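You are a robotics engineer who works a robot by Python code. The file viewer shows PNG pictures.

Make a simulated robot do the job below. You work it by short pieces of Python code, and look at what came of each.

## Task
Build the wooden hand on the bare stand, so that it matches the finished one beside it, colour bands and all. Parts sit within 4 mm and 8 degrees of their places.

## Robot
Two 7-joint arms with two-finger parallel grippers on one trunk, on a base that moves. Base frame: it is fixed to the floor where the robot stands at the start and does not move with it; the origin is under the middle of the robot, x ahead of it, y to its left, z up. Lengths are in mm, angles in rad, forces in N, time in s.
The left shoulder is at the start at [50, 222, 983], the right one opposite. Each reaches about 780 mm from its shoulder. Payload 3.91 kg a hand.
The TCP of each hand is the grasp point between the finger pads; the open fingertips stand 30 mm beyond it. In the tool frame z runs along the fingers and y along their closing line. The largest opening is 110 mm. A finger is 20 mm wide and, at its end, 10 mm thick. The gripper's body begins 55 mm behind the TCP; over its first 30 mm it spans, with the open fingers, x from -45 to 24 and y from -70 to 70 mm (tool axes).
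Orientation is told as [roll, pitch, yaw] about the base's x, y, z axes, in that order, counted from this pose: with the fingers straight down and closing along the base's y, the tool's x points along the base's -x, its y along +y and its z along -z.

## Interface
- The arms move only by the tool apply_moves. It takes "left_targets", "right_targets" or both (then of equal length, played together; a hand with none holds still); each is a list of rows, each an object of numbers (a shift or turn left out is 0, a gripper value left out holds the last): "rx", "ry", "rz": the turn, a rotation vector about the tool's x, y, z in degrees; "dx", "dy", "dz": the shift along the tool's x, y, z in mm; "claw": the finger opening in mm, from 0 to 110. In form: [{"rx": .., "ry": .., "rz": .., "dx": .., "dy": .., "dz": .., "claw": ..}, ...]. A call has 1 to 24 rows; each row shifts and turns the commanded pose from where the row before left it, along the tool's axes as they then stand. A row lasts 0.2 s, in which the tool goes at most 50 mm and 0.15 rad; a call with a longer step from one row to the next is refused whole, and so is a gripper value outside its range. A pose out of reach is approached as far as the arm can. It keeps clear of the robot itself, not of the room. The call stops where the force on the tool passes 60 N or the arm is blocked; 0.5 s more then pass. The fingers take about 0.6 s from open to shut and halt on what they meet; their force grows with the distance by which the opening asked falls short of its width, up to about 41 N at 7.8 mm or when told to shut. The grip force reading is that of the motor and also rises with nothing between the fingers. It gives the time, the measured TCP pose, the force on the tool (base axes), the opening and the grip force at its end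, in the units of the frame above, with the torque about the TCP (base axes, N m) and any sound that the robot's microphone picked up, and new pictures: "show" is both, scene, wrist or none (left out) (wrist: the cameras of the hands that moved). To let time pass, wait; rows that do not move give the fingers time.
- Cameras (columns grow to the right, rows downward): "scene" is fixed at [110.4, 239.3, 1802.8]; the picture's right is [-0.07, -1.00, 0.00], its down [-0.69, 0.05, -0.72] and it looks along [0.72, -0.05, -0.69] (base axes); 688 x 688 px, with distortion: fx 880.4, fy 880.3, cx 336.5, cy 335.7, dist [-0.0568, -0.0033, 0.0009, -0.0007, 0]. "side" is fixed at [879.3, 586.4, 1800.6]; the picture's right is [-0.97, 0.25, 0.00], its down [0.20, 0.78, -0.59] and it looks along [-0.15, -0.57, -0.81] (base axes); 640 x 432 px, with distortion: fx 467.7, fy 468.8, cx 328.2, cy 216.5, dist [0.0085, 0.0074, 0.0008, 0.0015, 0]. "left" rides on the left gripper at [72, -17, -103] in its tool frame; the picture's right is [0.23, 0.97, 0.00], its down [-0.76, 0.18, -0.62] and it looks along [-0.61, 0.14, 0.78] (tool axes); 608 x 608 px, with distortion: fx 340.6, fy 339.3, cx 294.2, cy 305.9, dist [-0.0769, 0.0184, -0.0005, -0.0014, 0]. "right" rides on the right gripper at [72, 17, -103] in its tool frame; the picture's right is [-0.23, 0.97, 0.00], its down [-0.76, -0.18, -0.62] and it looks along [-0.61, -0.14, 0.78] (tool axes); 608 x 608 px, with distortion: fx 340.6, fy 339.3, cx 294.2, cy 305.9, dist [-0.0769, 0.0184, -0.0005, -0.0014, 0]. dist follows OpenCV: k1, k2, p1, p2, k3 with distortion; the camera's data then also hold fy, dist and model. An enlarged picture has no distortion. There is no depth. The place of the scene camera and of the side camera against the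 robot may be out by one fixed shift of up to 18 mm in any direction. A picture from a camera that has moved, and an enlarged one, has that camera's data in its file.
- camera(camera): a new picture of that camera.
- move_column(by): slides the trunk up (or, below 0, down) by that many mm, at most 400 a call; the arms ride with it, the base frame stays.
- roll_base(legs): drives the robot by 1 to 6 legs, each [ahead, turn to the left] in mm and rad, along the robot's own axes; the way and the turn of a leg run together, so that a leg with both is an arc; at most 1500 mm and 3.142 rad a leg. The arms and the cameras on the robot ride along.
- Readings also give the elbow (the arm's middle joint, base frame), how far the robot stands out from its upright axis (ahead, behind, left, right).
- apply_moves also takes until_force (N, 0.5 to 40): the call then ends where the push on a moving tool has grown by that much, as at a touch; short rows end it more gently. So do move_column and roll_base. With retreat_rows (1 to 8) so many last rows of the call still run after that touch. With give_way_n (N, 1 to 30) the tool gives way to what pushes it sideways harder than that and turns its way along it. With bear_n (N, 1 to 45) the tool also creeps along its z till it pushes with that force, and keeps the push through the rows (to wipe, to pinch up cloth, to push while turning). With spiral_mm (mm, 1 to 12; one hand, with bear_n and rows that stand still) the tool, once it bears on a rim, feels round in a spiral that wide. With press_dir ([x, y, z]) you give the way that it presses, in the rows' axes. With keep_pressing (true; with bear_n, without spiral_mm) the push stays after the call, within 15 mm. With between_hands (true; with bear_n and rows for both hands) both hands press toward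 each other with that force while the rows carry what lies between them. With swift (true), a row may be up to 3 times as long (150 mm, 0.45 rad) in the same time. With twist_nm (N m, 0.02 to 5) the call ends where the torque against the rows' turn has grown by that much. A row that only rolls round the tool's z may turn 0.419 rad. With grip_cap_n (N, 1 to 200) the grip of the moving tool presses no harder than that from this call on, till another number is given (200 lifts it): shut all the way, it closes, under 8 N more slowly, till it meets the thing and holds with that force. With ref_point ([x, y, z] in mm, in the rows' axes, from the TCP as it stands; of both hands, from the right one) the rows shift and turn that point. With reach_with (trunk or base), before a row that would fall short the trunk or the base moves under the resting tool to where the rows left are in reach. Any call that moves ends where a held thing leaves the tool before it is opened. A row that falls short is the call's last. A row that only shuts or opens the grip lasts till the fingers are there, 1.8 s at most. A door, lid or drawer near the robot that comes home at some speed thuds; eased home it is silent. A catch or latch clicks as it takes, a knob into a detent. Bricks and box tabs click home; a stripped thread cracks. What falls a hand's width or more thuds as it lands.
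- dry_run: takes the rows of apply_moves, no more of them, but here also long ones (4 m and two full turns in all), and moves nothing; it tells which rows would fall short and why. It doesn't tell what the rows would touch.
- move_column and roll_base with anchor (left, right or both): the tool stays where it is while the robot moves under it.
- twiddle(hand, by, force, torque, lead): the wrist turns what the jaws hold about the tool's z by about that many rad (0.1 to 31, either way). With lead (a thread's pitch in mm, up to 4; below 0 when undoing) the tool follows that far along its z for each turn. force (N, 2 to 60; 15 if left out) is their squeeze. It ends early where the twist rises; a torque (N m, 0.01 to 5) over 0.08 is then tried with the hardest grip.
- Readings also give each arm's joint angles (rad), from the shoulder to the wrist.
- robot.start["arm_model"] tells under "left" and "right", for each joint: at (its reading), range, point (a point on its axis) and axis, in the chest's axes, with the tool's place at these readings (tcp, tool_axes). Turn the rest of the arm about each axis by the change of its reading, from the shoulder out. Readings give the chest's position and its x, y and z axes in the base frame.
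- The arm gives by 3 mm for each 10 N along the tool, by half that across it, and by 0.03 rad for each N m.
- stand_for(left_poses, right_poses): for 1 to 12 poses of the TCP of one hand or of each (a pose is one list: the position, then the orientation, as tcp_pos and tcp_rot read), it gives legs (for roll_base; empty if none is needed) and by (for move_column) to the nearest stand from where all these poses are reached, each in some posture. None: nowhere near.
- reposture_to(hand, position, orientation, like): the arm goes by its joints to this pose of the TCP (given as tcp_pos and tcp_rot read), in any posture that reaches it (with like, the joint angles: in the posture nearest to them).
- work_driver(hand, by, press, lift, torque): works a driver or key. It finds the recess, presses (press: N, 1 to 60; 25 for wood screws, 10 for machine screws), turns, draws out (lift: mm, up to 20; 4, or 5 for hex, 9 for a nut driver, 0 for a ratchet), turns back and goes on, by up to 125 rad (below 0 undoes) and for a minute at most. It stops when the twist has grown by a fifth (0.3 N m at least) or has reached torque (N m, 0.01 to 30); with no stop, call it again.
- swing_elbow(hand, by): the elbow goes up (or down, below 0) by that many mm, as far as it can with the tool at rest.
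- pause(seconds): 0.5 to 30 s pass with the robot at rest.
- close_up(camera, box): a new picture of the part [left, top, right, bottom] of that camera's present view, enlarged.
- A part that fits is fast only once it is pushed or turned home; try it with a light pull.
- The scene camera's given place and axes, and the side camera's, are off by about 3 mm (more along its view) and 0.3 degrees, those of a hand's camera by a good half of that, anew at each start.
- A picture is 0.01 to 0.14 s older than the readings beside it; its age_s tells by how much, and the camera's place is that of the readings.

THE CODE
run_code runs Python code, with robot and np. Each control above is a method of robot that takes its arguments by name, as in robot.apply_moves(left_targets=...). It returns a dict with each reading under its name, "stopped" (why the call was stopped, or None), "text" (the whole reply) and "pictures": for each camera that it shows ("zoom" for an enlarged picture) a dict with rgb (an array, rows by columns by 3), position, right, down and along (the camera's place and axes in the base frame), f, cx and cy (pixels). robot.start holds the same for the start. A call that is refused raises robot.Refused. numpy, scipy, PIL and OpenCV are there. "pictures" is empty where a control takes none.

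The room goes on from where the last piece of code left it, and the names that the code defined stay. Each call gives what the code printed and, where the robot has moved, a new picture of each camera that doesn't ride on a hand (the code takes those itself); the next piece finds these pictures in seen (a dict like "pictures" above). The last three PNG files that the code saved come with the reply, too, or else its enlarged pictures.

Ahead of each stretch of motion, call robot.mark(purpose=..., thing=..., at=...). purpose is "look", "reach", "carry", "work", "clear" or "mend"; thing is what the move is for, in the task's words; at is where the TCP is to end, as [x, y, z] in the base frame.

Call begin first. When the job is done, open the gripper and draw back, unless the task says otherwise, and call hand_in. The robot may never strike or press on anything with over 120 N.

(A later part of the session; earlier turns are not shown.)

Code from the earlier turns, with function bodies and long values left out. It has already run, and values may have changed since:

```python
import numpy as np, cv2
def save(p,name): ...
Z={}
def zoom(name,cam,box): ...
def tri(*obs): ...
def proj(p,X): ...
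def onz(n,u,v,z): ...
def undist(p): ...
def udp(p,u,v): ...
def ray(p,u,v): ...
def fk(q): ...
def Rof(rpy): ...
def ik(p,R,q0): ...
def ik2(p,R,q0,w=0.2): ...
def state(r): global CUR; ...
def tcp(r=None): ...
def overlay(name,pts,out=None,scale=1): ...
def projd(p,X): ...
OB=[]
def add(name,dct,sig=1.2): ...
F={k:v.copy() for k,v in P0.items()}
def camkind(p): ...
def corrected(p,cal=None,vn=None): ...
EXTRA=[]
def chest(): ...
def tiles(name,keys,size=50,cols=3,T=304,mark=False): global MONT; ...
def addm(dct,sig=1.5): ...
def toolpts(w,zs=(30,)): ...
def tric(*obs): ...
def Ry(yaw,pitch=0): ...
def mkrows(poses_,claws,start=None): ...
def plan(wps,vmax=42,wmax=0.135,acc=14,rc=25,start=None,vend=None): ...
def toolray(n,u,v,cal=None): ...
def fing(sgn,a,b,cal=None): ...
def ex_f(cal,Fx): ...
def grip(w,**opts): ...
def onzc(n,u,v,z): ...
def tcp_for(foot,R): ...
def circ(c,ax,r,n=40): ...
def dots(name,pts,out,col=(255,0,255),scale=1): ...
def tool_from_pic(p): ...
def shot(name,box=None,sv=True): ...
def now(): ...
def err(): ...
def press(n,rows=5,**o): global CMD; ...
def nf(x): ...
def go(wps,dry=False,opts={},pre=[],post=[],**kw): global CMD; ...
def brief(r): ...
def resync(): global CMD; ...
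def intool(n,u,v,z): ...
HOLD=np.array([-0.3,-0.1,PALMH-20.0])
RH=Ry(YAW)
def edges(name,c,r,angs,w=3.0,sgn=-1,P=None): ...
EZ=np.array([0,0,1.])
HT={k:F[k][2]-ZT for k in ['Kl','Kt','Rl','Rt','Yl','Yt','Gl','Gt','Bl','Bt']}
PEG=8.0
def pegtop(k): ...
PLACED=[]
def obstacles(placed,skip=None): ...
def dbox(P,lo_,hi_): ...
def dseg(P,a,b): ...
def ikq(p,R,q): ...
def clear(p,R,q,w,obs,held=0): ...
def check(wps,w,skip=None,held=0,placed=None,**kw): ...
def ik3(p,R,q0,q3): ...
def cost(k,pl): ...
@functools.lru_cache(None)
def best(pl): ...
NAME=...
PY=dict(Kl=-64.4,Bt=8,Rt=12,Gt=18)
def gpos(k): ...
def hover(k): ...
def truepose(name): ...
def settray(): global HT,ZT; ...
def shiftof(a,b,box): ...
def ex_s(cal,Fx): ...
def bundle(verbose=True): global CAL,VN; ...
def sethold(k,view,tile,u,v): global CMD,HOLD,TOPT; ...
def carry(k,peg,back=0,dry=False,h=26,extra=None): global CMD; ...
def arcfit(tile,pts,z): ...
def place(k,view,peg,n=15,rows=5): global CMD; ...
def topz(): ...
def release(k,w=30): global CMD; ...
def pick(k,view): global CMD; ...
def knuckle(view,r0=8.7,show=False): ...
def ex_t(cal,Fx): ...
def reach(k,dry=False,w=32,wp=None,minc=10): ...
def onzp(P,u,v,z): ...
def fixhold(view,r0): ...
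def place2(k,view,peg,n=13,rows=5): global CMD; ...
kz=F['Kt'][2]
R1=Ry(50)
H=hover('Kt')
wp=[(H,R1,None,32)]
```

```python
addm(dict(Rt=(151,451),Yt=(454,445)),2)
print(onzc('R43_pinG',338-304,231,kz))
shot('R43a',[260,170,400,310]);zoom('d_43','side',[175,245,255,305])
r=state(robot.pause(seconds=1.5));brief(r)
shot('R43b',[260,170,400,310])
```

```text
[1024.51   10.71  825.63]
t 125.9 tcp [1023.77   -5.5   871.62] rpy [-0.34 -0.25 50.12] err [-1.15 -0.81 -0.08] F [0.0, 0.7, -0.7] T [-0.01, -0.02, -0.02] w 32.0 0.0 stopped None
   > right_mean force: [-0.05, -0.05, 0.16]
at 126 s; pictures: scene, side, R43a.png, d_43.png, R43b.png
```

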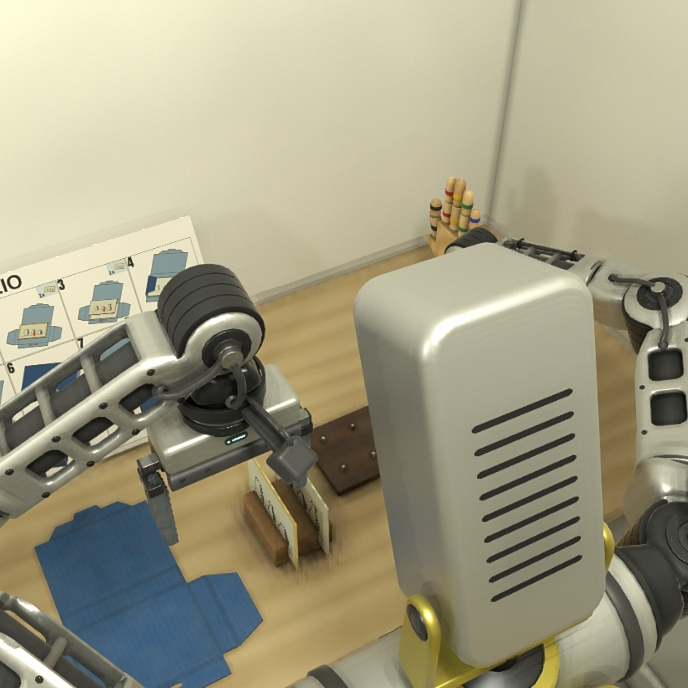

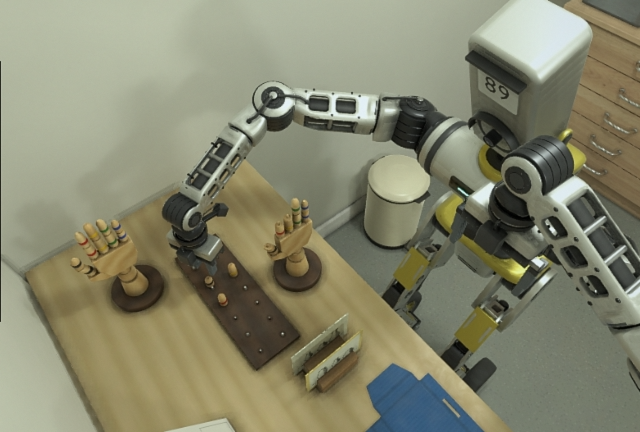

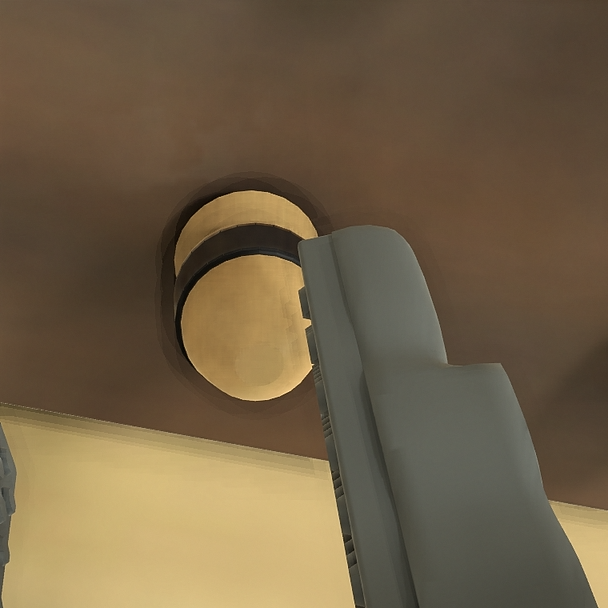

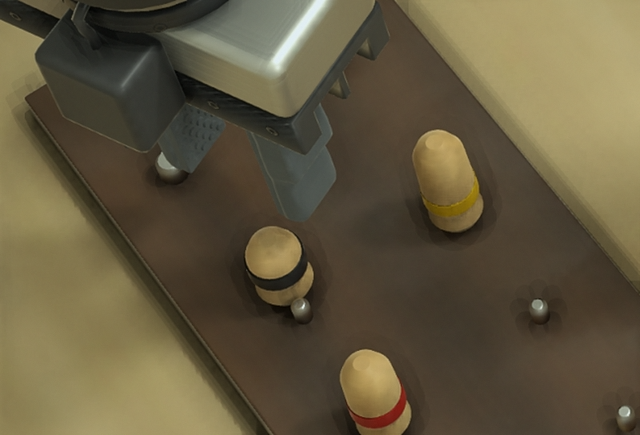

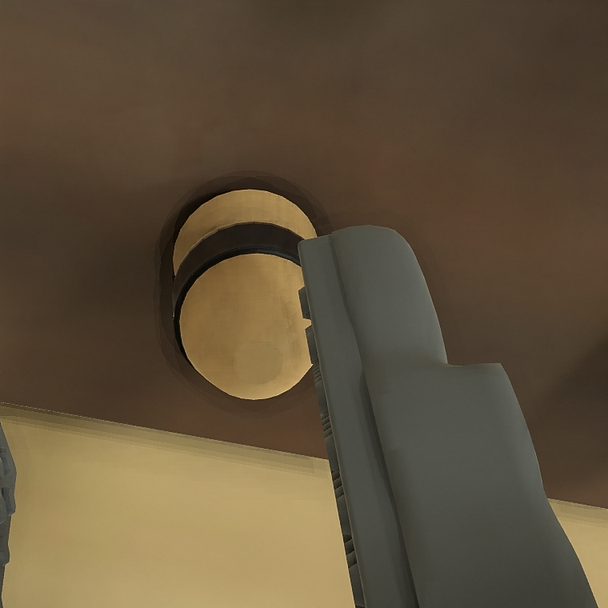

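```python
OB[:]=[o for o in OB if o[0]!='Kt']
F['Kt']=onzc('R43b',259,362,kz);print(F['Kt'],onzc('d_43',268,238,kz))
OB.extend([('Kt','R43b',259,362,2),('Kt','d_43',268,238,3)])
bundle(['Kt']);PY['Kt']=88;R1=Ry(88)
CMD=truepose('R43');H=hover('Kt')-EZ*3
wp=[(H,R1,None,32)]
b=check(wp+[(gpos('Kt'),R1)],32)
robot.mark(purpose='reach',thing=NAME['Kt'],at=list(gpos('Kt')))
go(wp)
shot('R44f')
tiles('R44',['Kt','bigpin','Rt','Yt'],cols=2,T=304,size=50)
```

```text
[1024.44   10.68  825.63] [1025.62   10.69  825.63]
hand [-0.67 -0.75  1.69 -2.46  0.73 -1.34] rms 0.5 []
Kt [1024.99   10.67  825.65] [0.67 0.72 0.91]
8 rows {'fing': (6.0, 'Kt'), 'body': (39.3, 'Yt'), 'cam': (95.7, 'Yt'), 'wrist': (85.8, 'Yt'), 'arm': (84.5, 'Rl')} q [ 1.65  0.72 -2.06  1.07  1.85 -1.22 -0.8 ]
t 127.3 tcp [1025.09   10.98  868.88] rpy [ 0.14  0.06 88.37] err [0.1  0.32 0.23] F [0.2, 0.1, -0.9] T [-0.01, -0.02, -0.04] w 32.0 0.1 stopped None
pred {'Kt': (154, 153), 'bigpin': (457, -21), 'Rt': (150, 457), 'Yt': (451, 456)}
at 127 s; pictures: scene, side, R44f.png, R44_m.png
```

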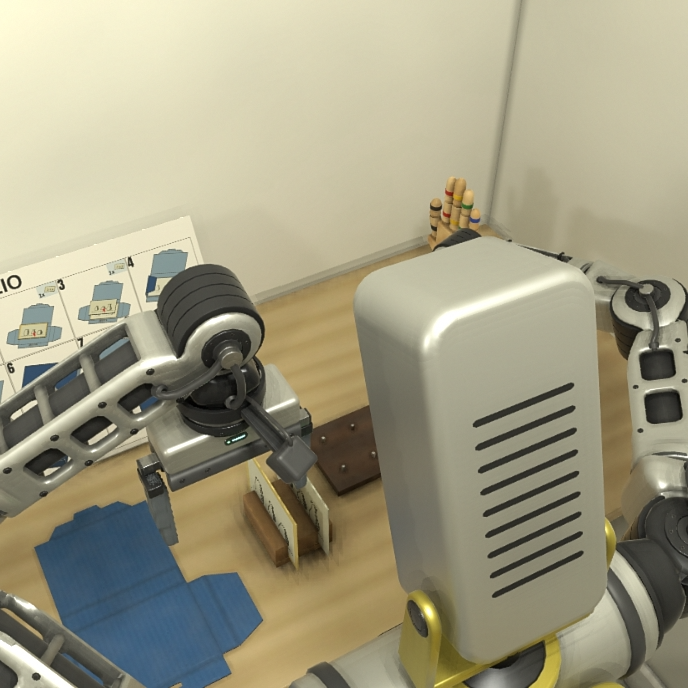

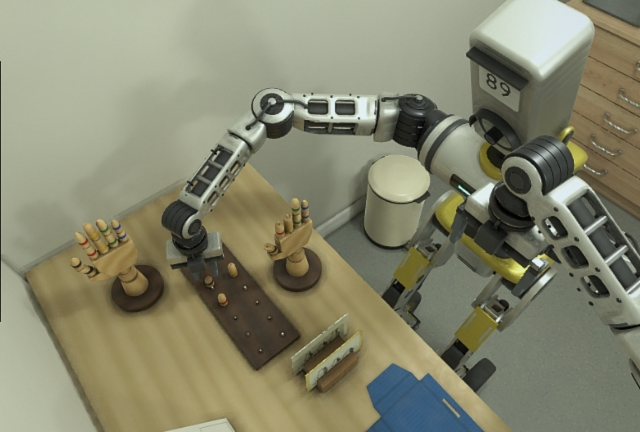

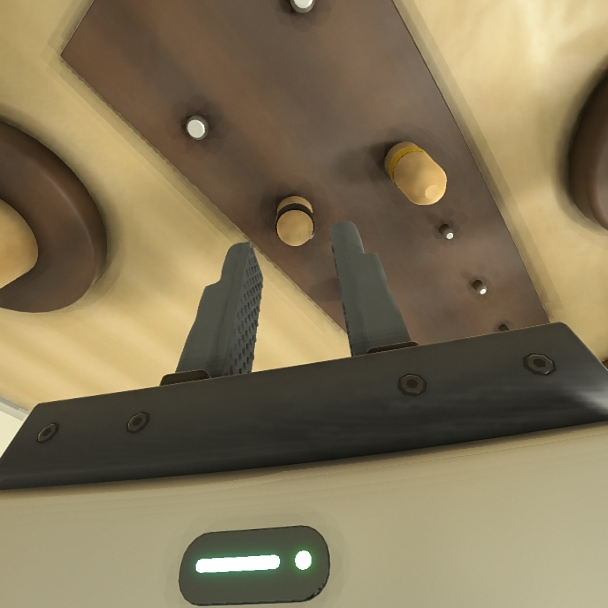

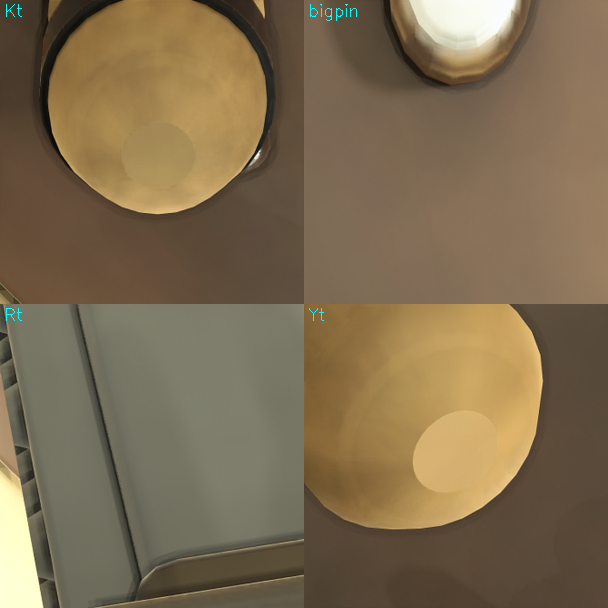

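```python
addm(dict(Kt=(158,156),Yt=(455,451)),2);bundle(['Kt'])
print('pin in tool',Ry(88).T@(np.r_[F['Gl'][:2],802]-gpos('Kt')))
pick('Kt','R44')
shot('R45z',[235,205,365,335])
tiles('R45',['Kt','Yt'],cols=2,T=400,size=60)
```

```text
hand [-0.69 -0.79  1.68 -2.47  0.73 -1.2 ] rms 0.49 [('Yt', 'R1a', array([-1.2, -2.2]))]
Kt [1025.01   11.11  825.71] [0.36 0.37 0.9 ]
pin in tool [-12.7    4.82  25.82]
true-cmd [0.32 0.45 0.22]
t 128.9 tcp [1025.58   10.64  828.34] rpy [ 0.25  0.07 87.65] err [ 0.76 -0.48  0.52] F [0.2, 0.4, -0.2] T [-0.01, -0.02, -0.03] w 17.4 41.1 stopped None
   > right_mean force: [-0.08, -0.34, 0.14]
pred {'Kt': (198, 200), 'Yt': (599, 200)}
at 129 s; pictures: scene, side, R45z.png, R45_m.png
```

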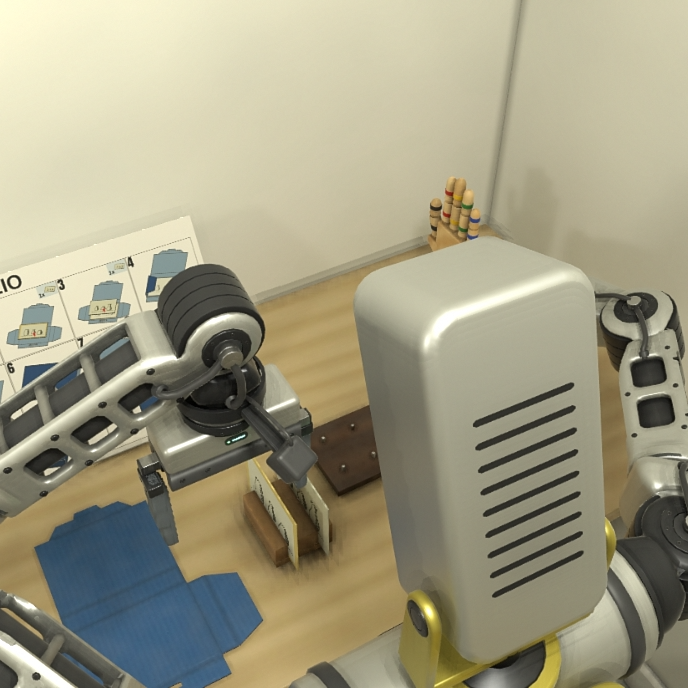

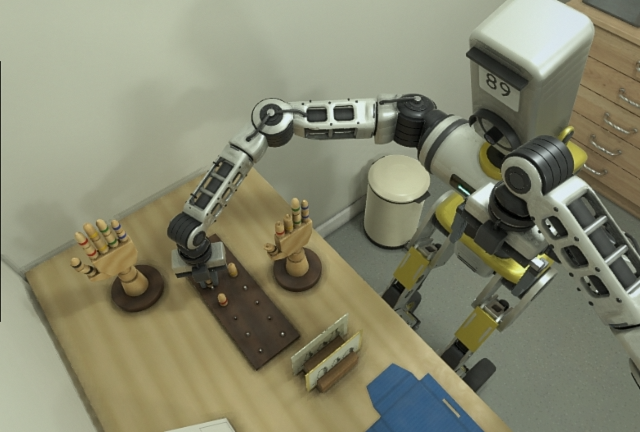

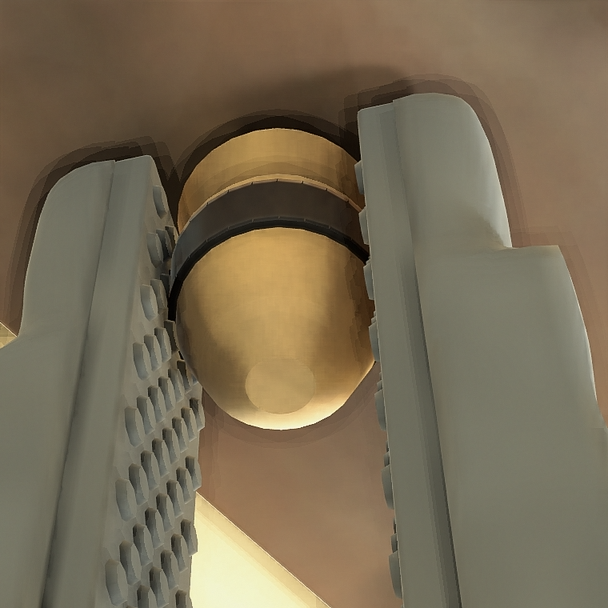

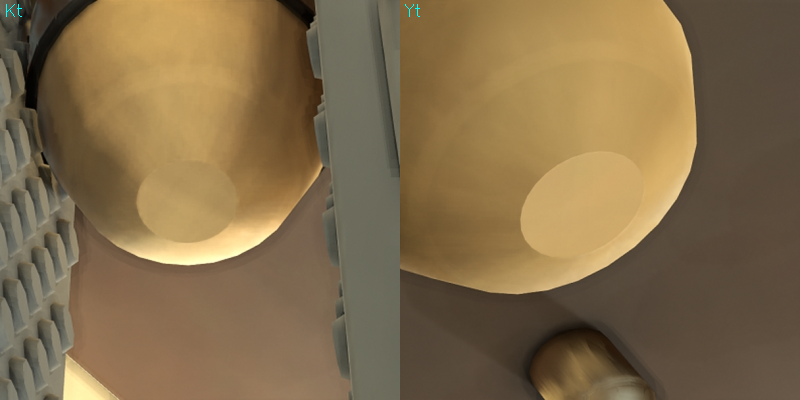

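```python
addm(dict(Yt=(582,205)),3);addm(dict(Kt=(187,201)),8);bundle(['tK'])
t,R=sethold('Kt','R45','R45_Kt',187,201)
fixhold('R45z',9.0)
CMD=(t,R)
H=tcp_for(F['tK']+EZ*27,RH)
wp=[(t+EZ*13,R,8),(t+EZ*70,R),(np.r_[(t*0.7+H*0.3)[:2],H[2]+6],Ry(55)),(np.r_[(t*0.15+H*0.85)[:2],H[2]+12],Ry(28)),(H,RH)]
if carry('Kt',F['tK'],extra=wp):
    shot('R46z',[205,130,365,290])
    tiles('R46',['tK','tR','tY',('held',now()[0]+now()[1]@TOPT)],cols=2,T=400,size=60)
```

```text
hand [-0.7  -0.72  1.69 -2.44  0.68 -1.23] rms 0.49 [('Yt', 'R1a', array([-1.3, -2.2]))]
tK [874.92  46.8  969.27] [0.4  0.34 0.94]
true tcp [1025.01   10.52  828.51] top in tool [-0.52  0.    2.85] foot [-0.55 -0.14 34.72] moved [-0.03 -0.13  0.  ]
knuckle [-0.75 -0.16  9.47] 0.05
[-0.65 -0.16 34.72]
14 rows {'fing': (16.2, 'Rl'), 'body': (43.9, 'Yt'), 'cam': (65.4, 'Gt'), 'wrist': (84.4, 'Gt'), 'arm': (87.3, 'Rl'), 'held': (14.6, 'Rl')} q [ 2.18  0.89 -2.    1.79  1.95 -1.56  0.83]
t 132.2 tcp [ 873.56   45.66 1029.36] rpy [-0.06 -0.12 24.25] err [-0.7  -1.02 -1.62] F [0.2, 0.2, 0.4] T [0.02, 0.0, 0.02] w 17.4 40.9 stopped None
pred {'tK': (200, 200), 'tR': (598, 204), 'tY': (202, 604)}
at 132 s; pictures: scene, side, R46z.png, R46_m.png
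```

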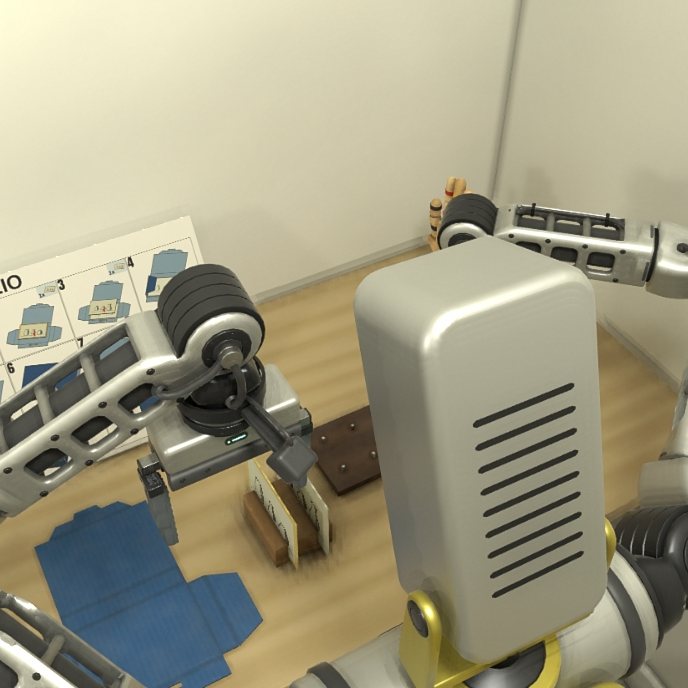

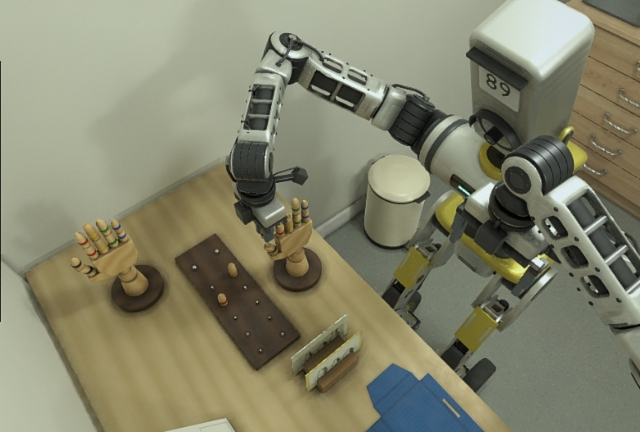

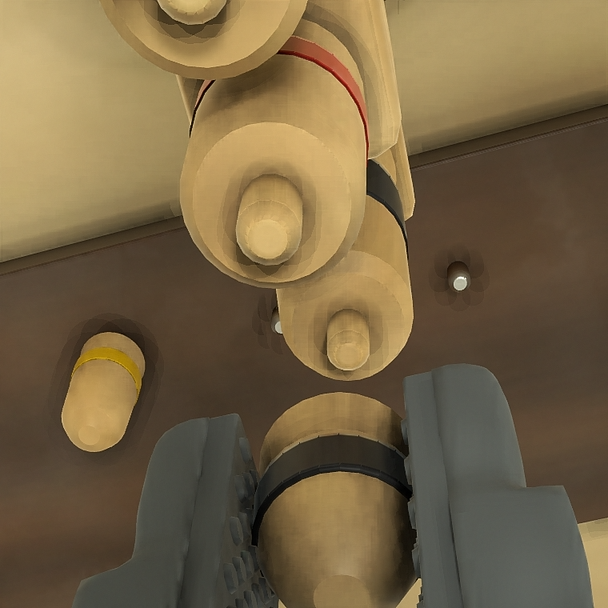

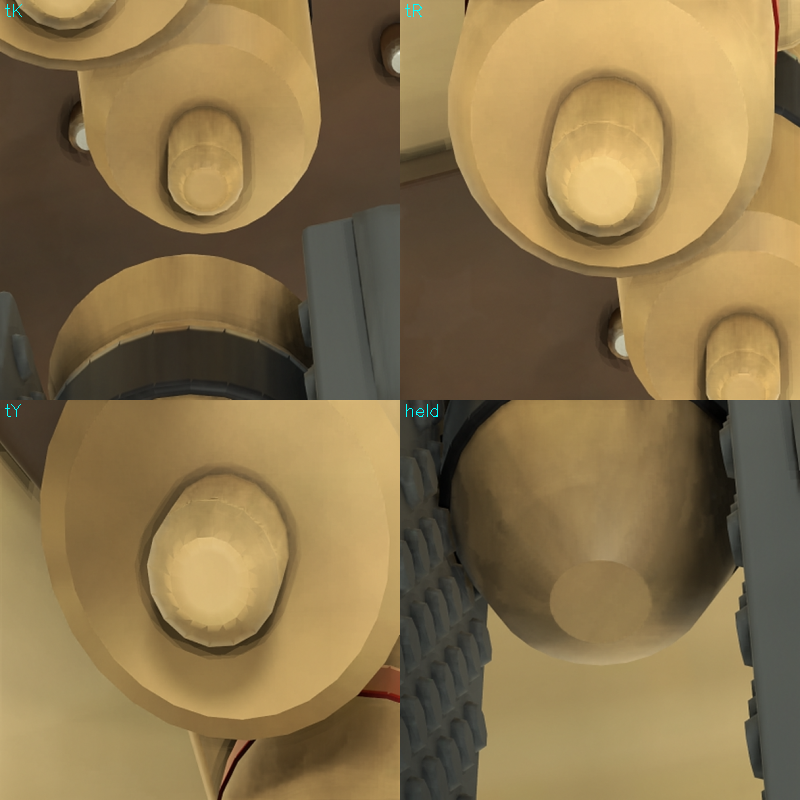

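```python
addm(dict(tK=(205,188),tR=(601,192),tY=(211,580)),2);bundle(['tK','tR','tY'])
place('Kt','R46',F['tK'],n=11,rows=6)
zoom('d_47','side',[245,190,335,300])
```

```text
hand [-0.7  -0.73  1.69 -2.44  0.69 -1.26] rms 0.49 [('Yt', 'R1a', array([-1.3, -2.2]))]
tK [874.77  46.8  969.26] [0.38 0.31 0.94]
tR [ 843.08   32.76 1018.74] [0.36 0.3  0.94]
tY [ 822.94   23.82 1024.96] [0.34 0.3  0.93]
foot-peg [ 0.28 -1.19 25.61]
t 133.2 tcp [ 873.49   48.44 1005.82] rpy [-0.1  -0.07 24.39] err [-0.63  1.76  0.35] F [-0.3, -0.2, -0.2] T [-0.01, 0.0, -0.02] w 17.4 41.5 stopped None
t 135.1 tcp [874.23  47.82 996.09] rpy [-0.24 -0.33 24.33] err [0. 0. 0.] F [-0.6, -3.2, 6.9] T [-0.11, 0.03, -0.01] w 17.4 41.0 stopped None
   > right_mean force: [0.25, -1.9, 6.4]
foot-peg [ 0.37  1.09 -7.87]
at 135 s; pictures: scene, side, d_47.png
```

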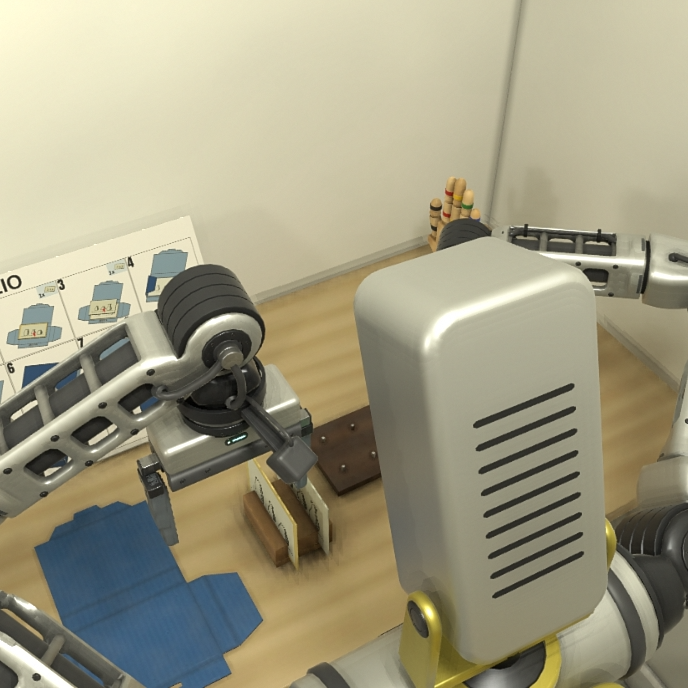

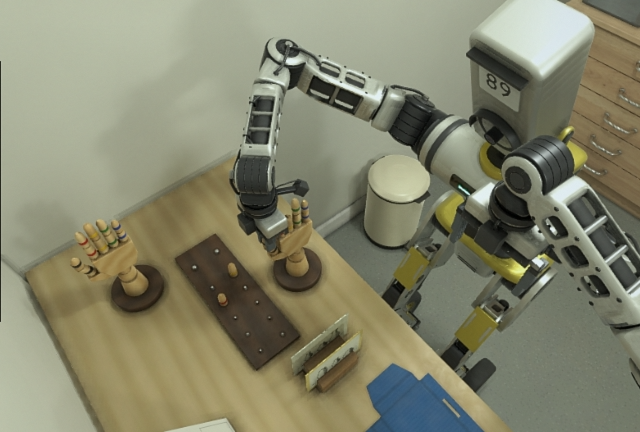

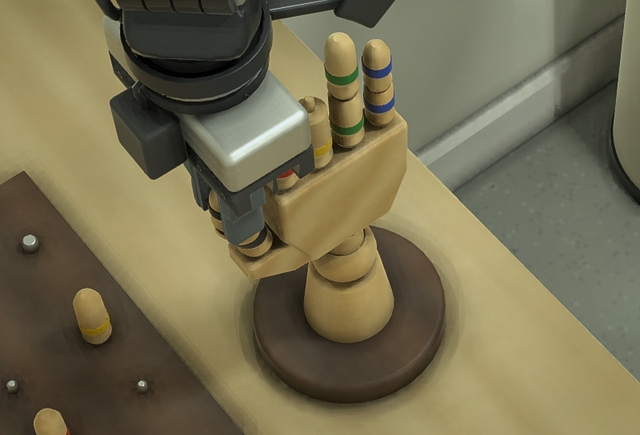

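```python
P_=corrected(Z['d_47']);print('topB',projd(P_,F['topB']),'tY',projd(P_,F['tY']))
tiles('R47',['tR','Yt',('held',now()[0]+now()[1]@TOPT)],cols=3,T=400,size=60)
zoom('d_47b','side',[252,185,332,300])
print('stand',shiftof('d_42h','d_47b',(300,340,440,410)),'fingers',shiftof('d_42h','d_47b',(320,45,390,130)))
shot('R47z',[205,130,365,290])
```

```text
topB [375.92  44.34] tY [308.23  98.64]
pred {'tR': (198, 201), 'Yt': (604, 201)}
stand (np.float32(0.02), np.float32(0.03), 1.0) fingers (np.float32(-0.28), np.float32(0.52), 0.95)
at 135 s; pictures: R47_m.png, d_47b.png, R47z.png
```

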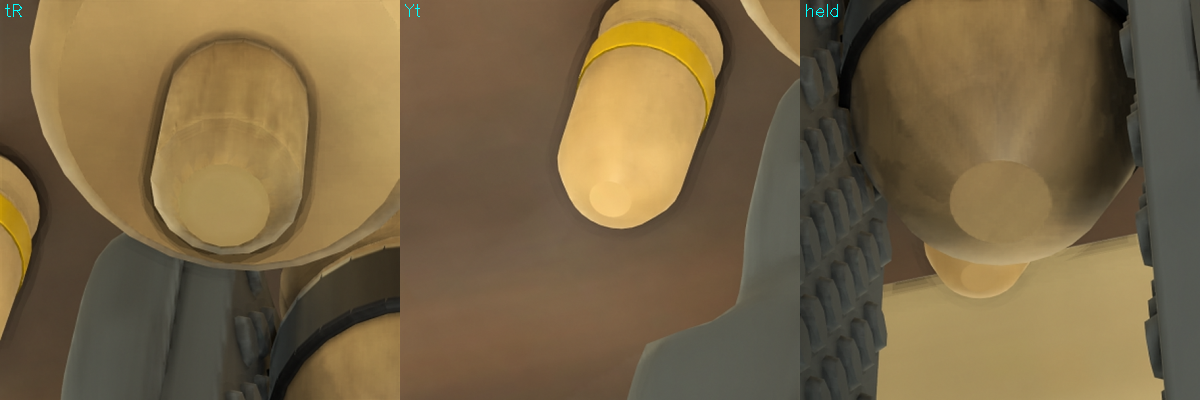

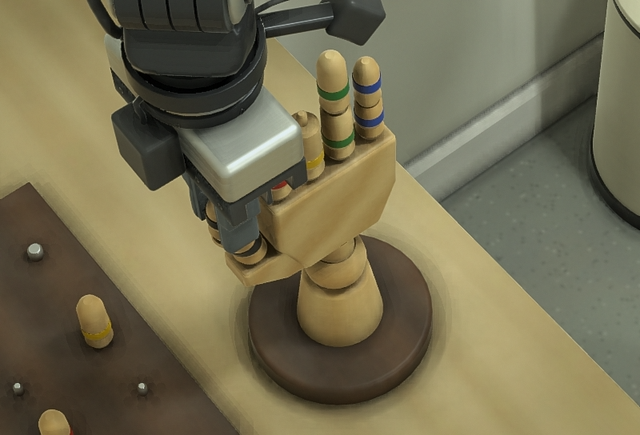

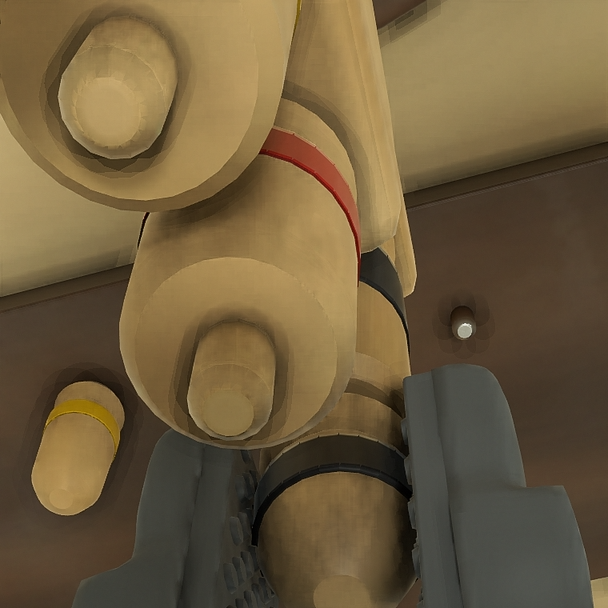

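```python
robot.mark(purpose='work',thing=NAME['Kt'],at=list(tcp_for(F['tK']-EZ*PEG,RH)))
press(16,rows=[{'dy':-0.4},{},{},{},{}]);t,R=now();print('foot-peg',t+R@HOLD-F['tK'])
zoom('d_48','side',[252,185,332,300])
print('stand',shiftof('d_42h','d_48',(300,340,440,410)),'fingers',shiftof('d_42h','d_48',(320,45,390,130)))
```

```text
t 136.3 tcp [875.3   47.63 994.52] rpy [ 0.06 -0.58 23.97] err [0. 0. 0.] F [0.9, -2.6, 17.0] T [-0.1, -0.06, -0.01] w 17.4 40.9 stopped None
   > right_mean force: [0.1, -1.72, 13.66]
   > heard: snap
foot-peg [ 1.5   1.12 -9.45]
stand (np.float32(0.03), np.float32(0.04), 1.0) fingers (np.float32(-1.05), np.float32(1.09), 0.96)
at 136 s; pictures: scene, side, d_48.png
```

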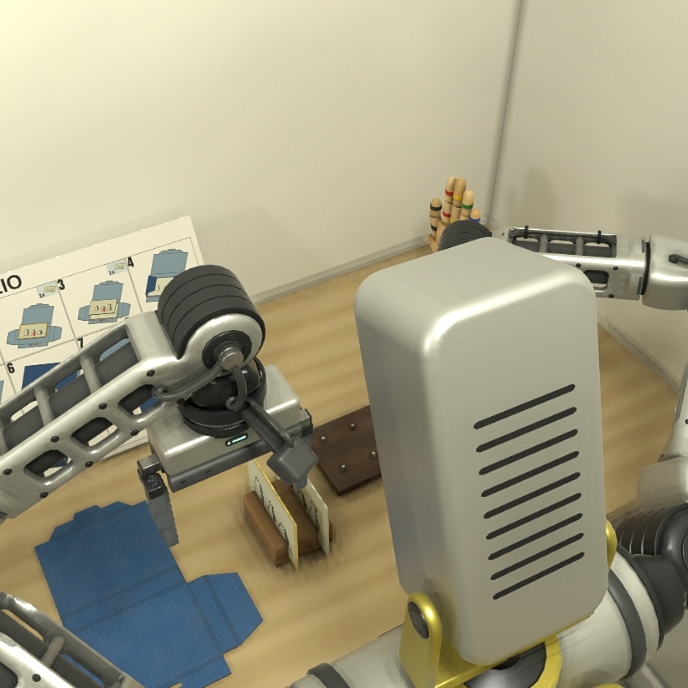

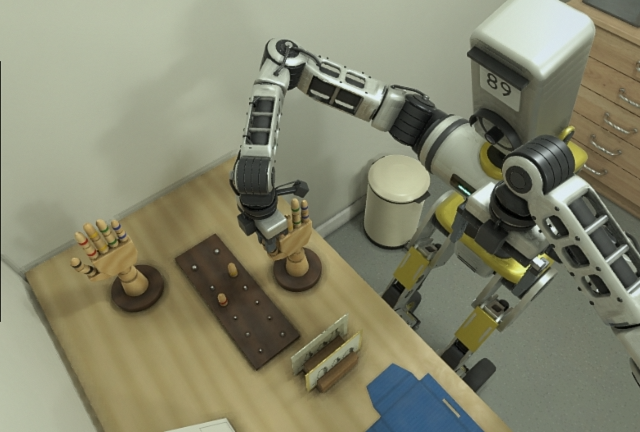

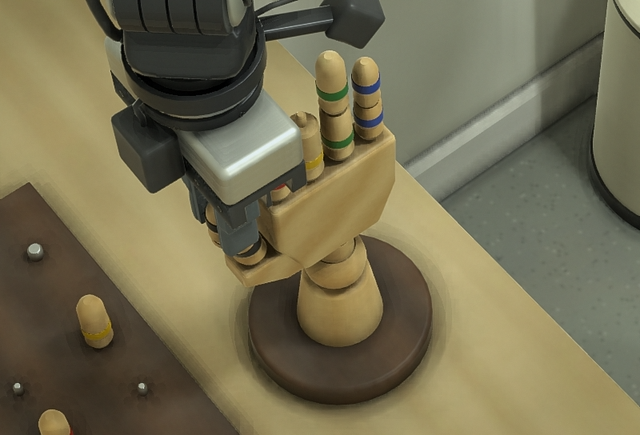

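```python
PLACED.append('Kt')
release('Kt',30)
k='Rt';PY['Rt']=8;H=hover(k);c0=CMD[0];R1=Ry(PY[k])
wp=[(c0+EZ*62,RH),(np.r_[(c0*0.15+H*0.85)[:2],c0[2]+45],R1,None,32),(H+EZ*50,R1),(H,R1)]
if reach(k,wp=wp,w=30):
    print(CUR['right_joint angles'],clear(gpos(k),R1,ikq(gpos(k),R1,np.array(CUR['right_joint angles'])),32,obstacles(PLACED,k)))
    tiles('R49',['Rt','Yt','pin','pinG'],cols=2,T=304,size=50)
```

```text
t 137.8 tcp [873.11  46.13 994.59] rpy [ 0.07 -0.33 23.86] err [-2.2  -1.5   0.07] F [-0.1, -0.7, 0.3] T [-0.02, -0.04, -0.02] w 30.5 0.0 stopped None
   > right_mean force: [-0.54, 0.22, -0.37]
12 rows {'fing': (4.9, 'Kt'), 'body': (28.8, 'Rl'), 'cam': (21.2, 'Kt'), 'wrist': (54.9, 'Gt'), 'arm': (46.4, 'Kt')} q [ 1.67  0.61 -2.1   1.14  1.86 -1.18  0.75]
t 140.3 tcp [999.52  70.78 882.33] rpy [0.21 0.01 8.25] err [ 0.15  1.76 -0.39] F [-0.3, -0.2, 0.0] T [0.0, 0.02, 0.01] w 32.3 0.2 stopped None
[1.77, 0.635, -2.079, 1.176, 1.883, -1.281, 0.756] {'fing': (35.8, 'Yt'), 'body': (43.5, 'Yt'), 'cam': (25.6, 'Kl'), 'wrist': (74.7, 'Kl'), 'arm': (46.4, 'Kt')}
pred {'Rt': (154, 154), 'Yt': (460, 156), 'pin': (148, 455), 'pinG': (454, 456)}
at 140 s; pictures: scene, side, R49_m.png
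```

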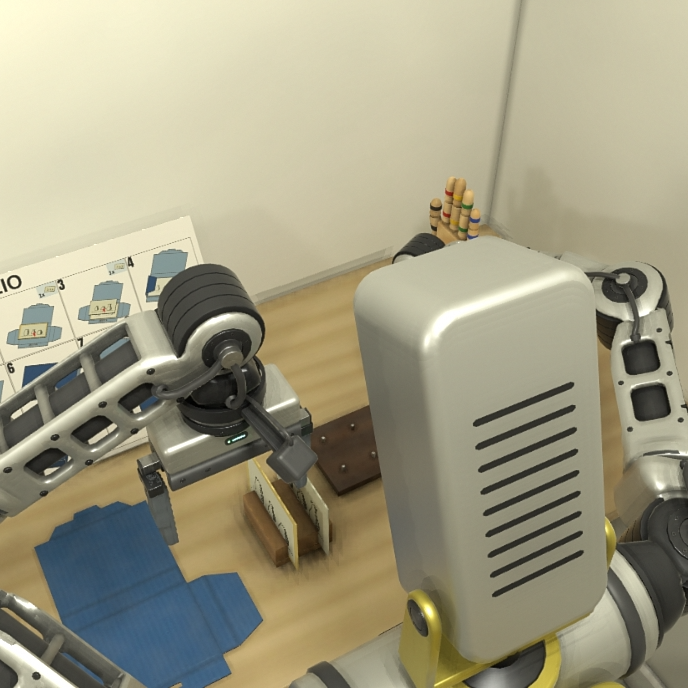

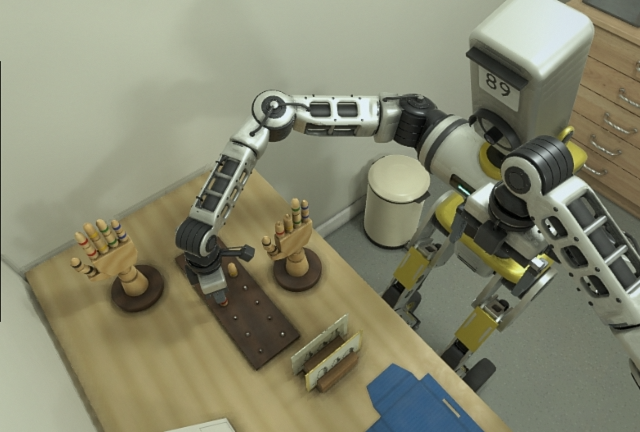

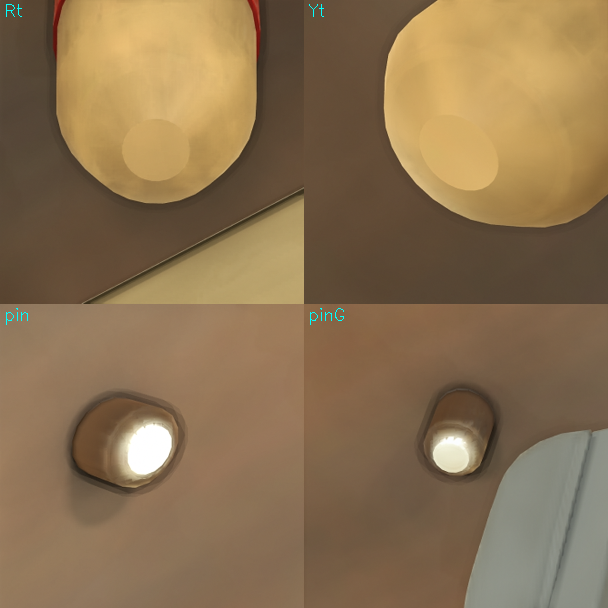

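```python
OB.append(('pinG','R42_pinG',157,153,2))
addm(dict(Rt=(156,150),Yt=(459,152),pin=(150,450),pinG=(451,457)),2);bundle(['Rt'])
pick('Rt','R49')
shot('R50z',[235,215,355,335])
tiles('R50',['Rt','pinG','pin'],cols=3,T=400,size=60)
```

```text
hand [-0.71 -0.74  1.68 -2.5   0.7  -1.29] rms 0.49 []
Rt [999.35  69.03 836.72] [0.25 0.25 0.85]
true-cmd [ 0.44  1.63 -0.43]
t 142.1 tcp [999.51  68.81 825.08] rpy [0.   0.01 7.71] err [ 0.18 -0.42 -2.73] F [-0.3, 0.8, -0.2] T [0.01, 0.01, 0.03] w 16.3 40.7 stopped None
   > right_mean force: [-0.15, 0.24, -0.31]
pred {'Rt': (197, 199), 'pinG': (603, 198), 'pin': (1001, 200)}
at 142 s; pictures: scene, side, R50z.png, R50_m.png
```

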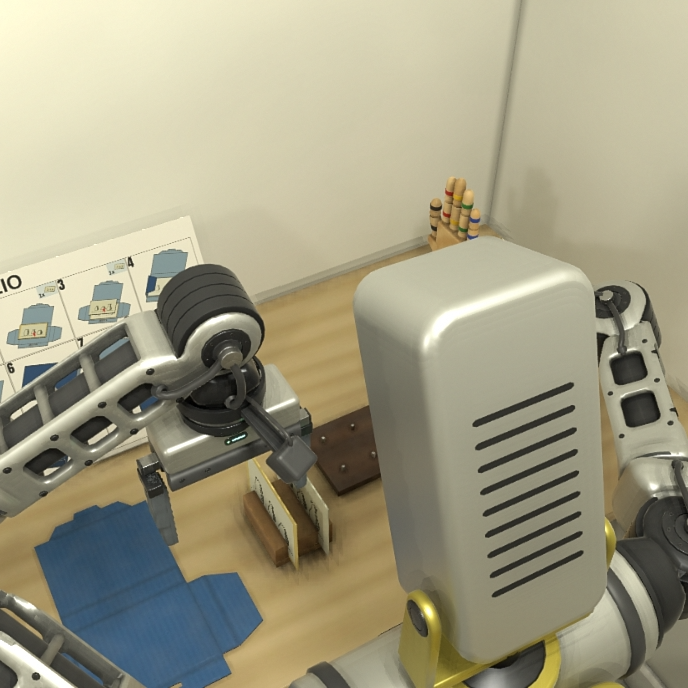

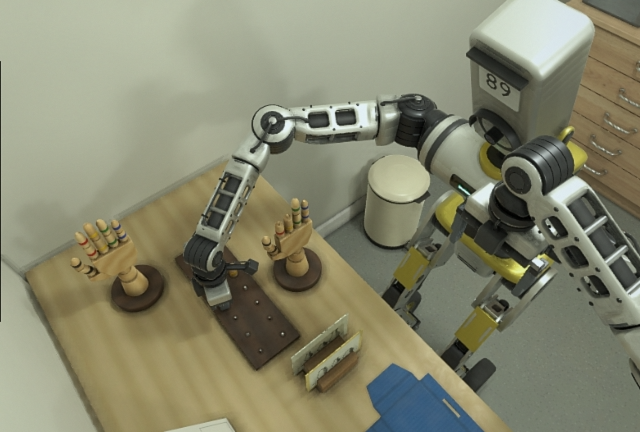

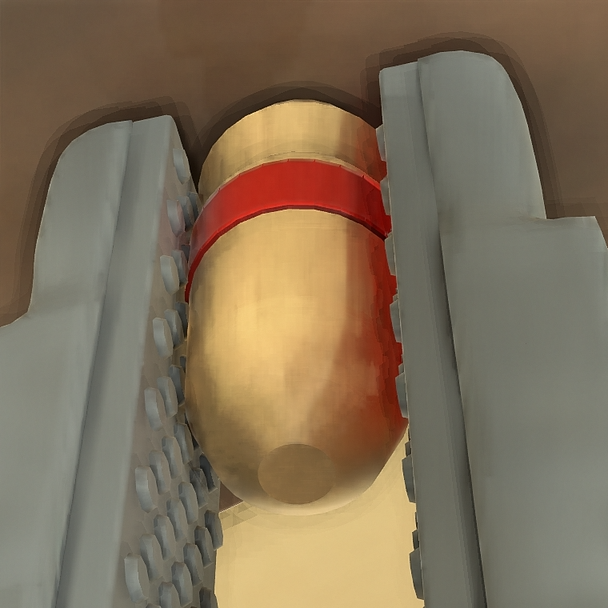

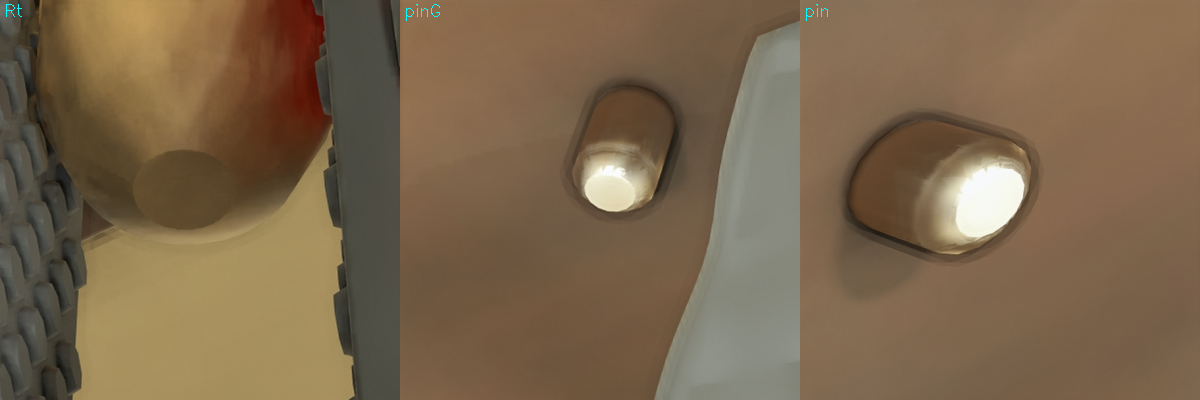

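```python
addm(dict(pinG=(610,192),pin=(991,202)),3);bundle(['tR'])
t,R=sethold('Rt','R50','R50_Rt',184,189)
fixhold('R50z',8.6)
CMD=(t,R)
H=tcp_for(F['tR']+EZ*27,RH)
wp=[(t+EZ*13,R,7),(np.r_[(t*0.95+H*0.05)[:2],1030],R),(np.r_[(t*0.6+H*0.4)[:2],H[2]+10],Ry(18)),(np.r_[(t*0.1+H*0.9)[:2],H[2]+12],RH),(H,RH)]
if carry('Rt',F['tR'],extra=wp):
    shot('R51z',[205,130,365,290])
    tiles('R51',['tR','tY','topB',('held',now()[0]+now()[1]@TOPT)],cols=2,T=400,size=60)
```

```text
hand [-0.7  -0.75  1.68 -2.54  0.75 -1.3 ] rms 0.49 []
tR [ 843.08   32.76 1018.73] [0.36 0.3  0.94]
true tcp [999.27  68.7  825.83] top in tool [  0.36  -0.4  -10.85] foot [ 0.35 -0.4  32.05] moved [-0.39 -0.78  0.  ]
knuckle [ 0.23 -0.02  8.59] 0.1
[ 0.29 -0.02 32.05]
14 rows {'fing': (25.3, 'Yl'), 'body': (44.5, 'Yt'), 'cam': (19.8, 'Kt'), 'wrist': (73.7, 'Kt'), 'arm': (48.4, 'Kt'), 'held': (21.3, 'Rl')} q [ 2.28  0.94 -1.92  1.86  2.02 -1.69  0.89]
t 145.3 tcp [ 843.22   35.14 1079.53] rpy [-0.03 -0.02 24.09] err [-0.12  2.24  1.75] F [-0.5, -0.3, -0.7] T [0.01, 0.0, -0.03] w 16.3 41.0 stopped None
pred {'tR': (199, 198), 'tY': (603, 199), 'topB': (202, 602)}
at 145 s; pictures: scene, side, R51z.png, R51_m.png
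```

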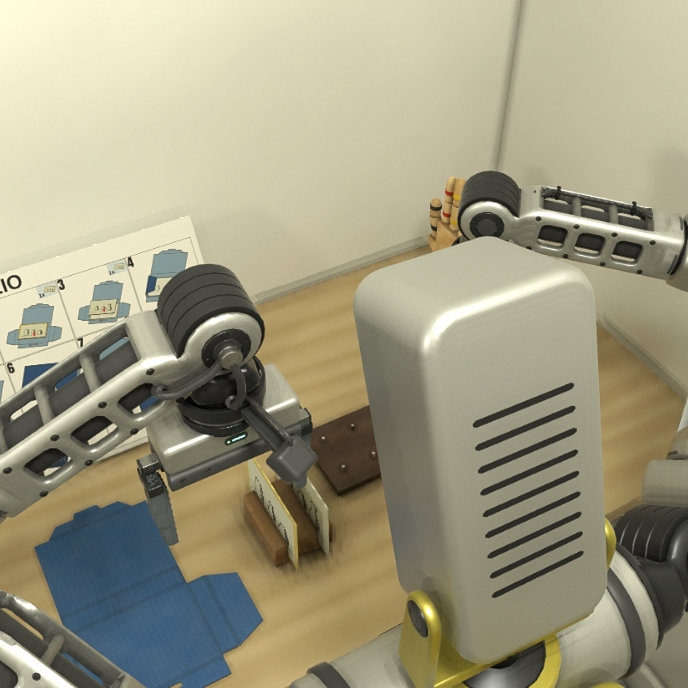

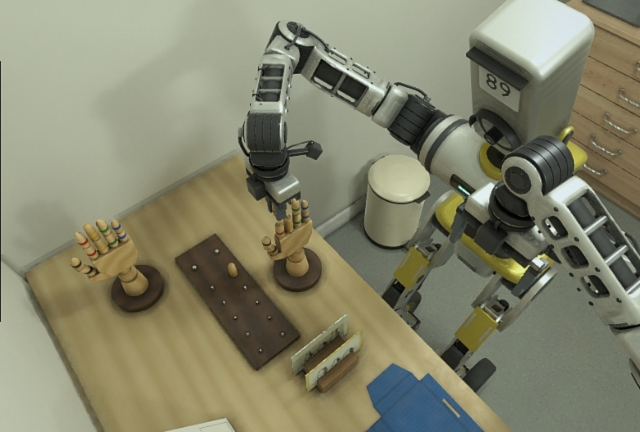

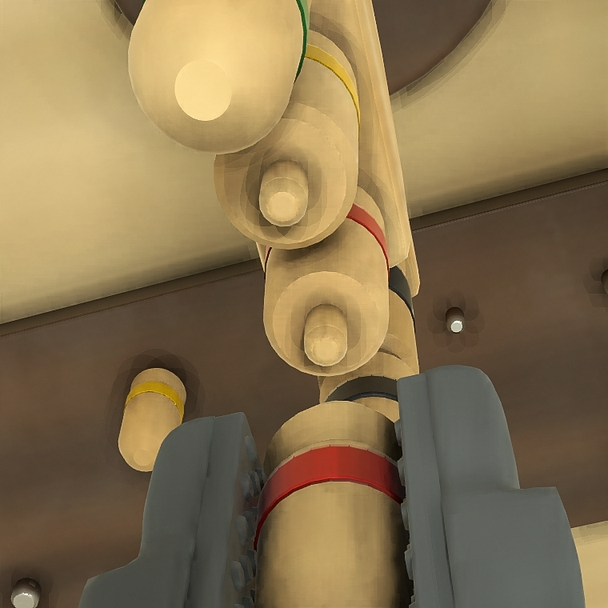

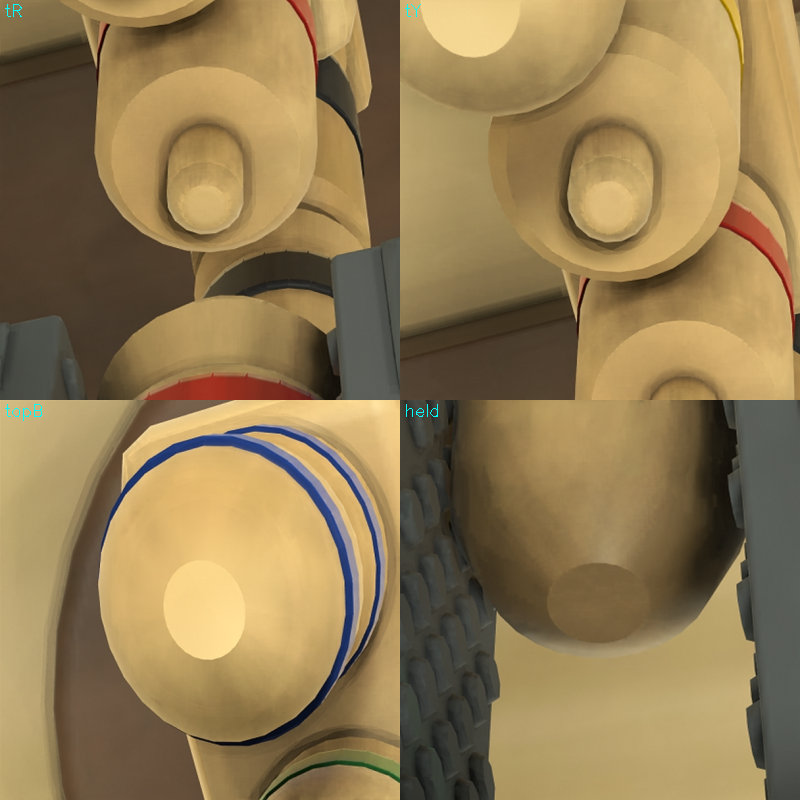

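```python
F['topG']=F['tG']+EZ*(HT['Gt']-PEG)
OB.extend([('topG','R51z',202,90,1.5),('topG','d_47',337,37,2)])
addm(dict(tR=(204,206),tY=(605,206),topB=(204,610)),2);bundle(['tR','tY','topG','topB'])
place('Rt','R51',F['tR']+[-0.1,-0.3,0],n=15)
zoom('d_52','side',[252,185,332,300])
```

```text
hand [-0.71 -0.75  1.67 -2.56  0.83 -1.27] rms 0.49 []
tR [ 843.11   32.84 1018.77] [0.35 0.29 0.94]
tY [ 822.98   23.82 1024.9 ] [0.33 0.29 0.92]
topB [ 782.48    6.08 1035.9 ] [0.35 0.31 1.24]
topG [ 802.88   14.39 1058.42] [0.53 0.35 1.83]
foot-peg [-0.34  2.19 28.34]
t 146.3 tcp [ 843.74   32.19 1051.23] rpy [ 0.05  0.04 24.15] err [ 0.47 -0.48 -1.1 ] F [0.4, 0.3, 0.4] T [0.02, 0.01, 0.01] w 16.3 41.1 stopped None
t 147.5 tcp [ 842.8    32.29 1042.88] rpy [ 0.2  -0.42 24.15] err [0. 0. 0.] F [0.5, 0.8, 11.9] T [-0.01, 0.01, 0.01] w 16.3 41.1 stopped None
   > right_mean force: [0.08, 1.33, 6.53]
   > heard: snap
foot-peg [-0.3  -0.19 -7.95]
at 148 s; pictures: scene, side, d_52.png
```

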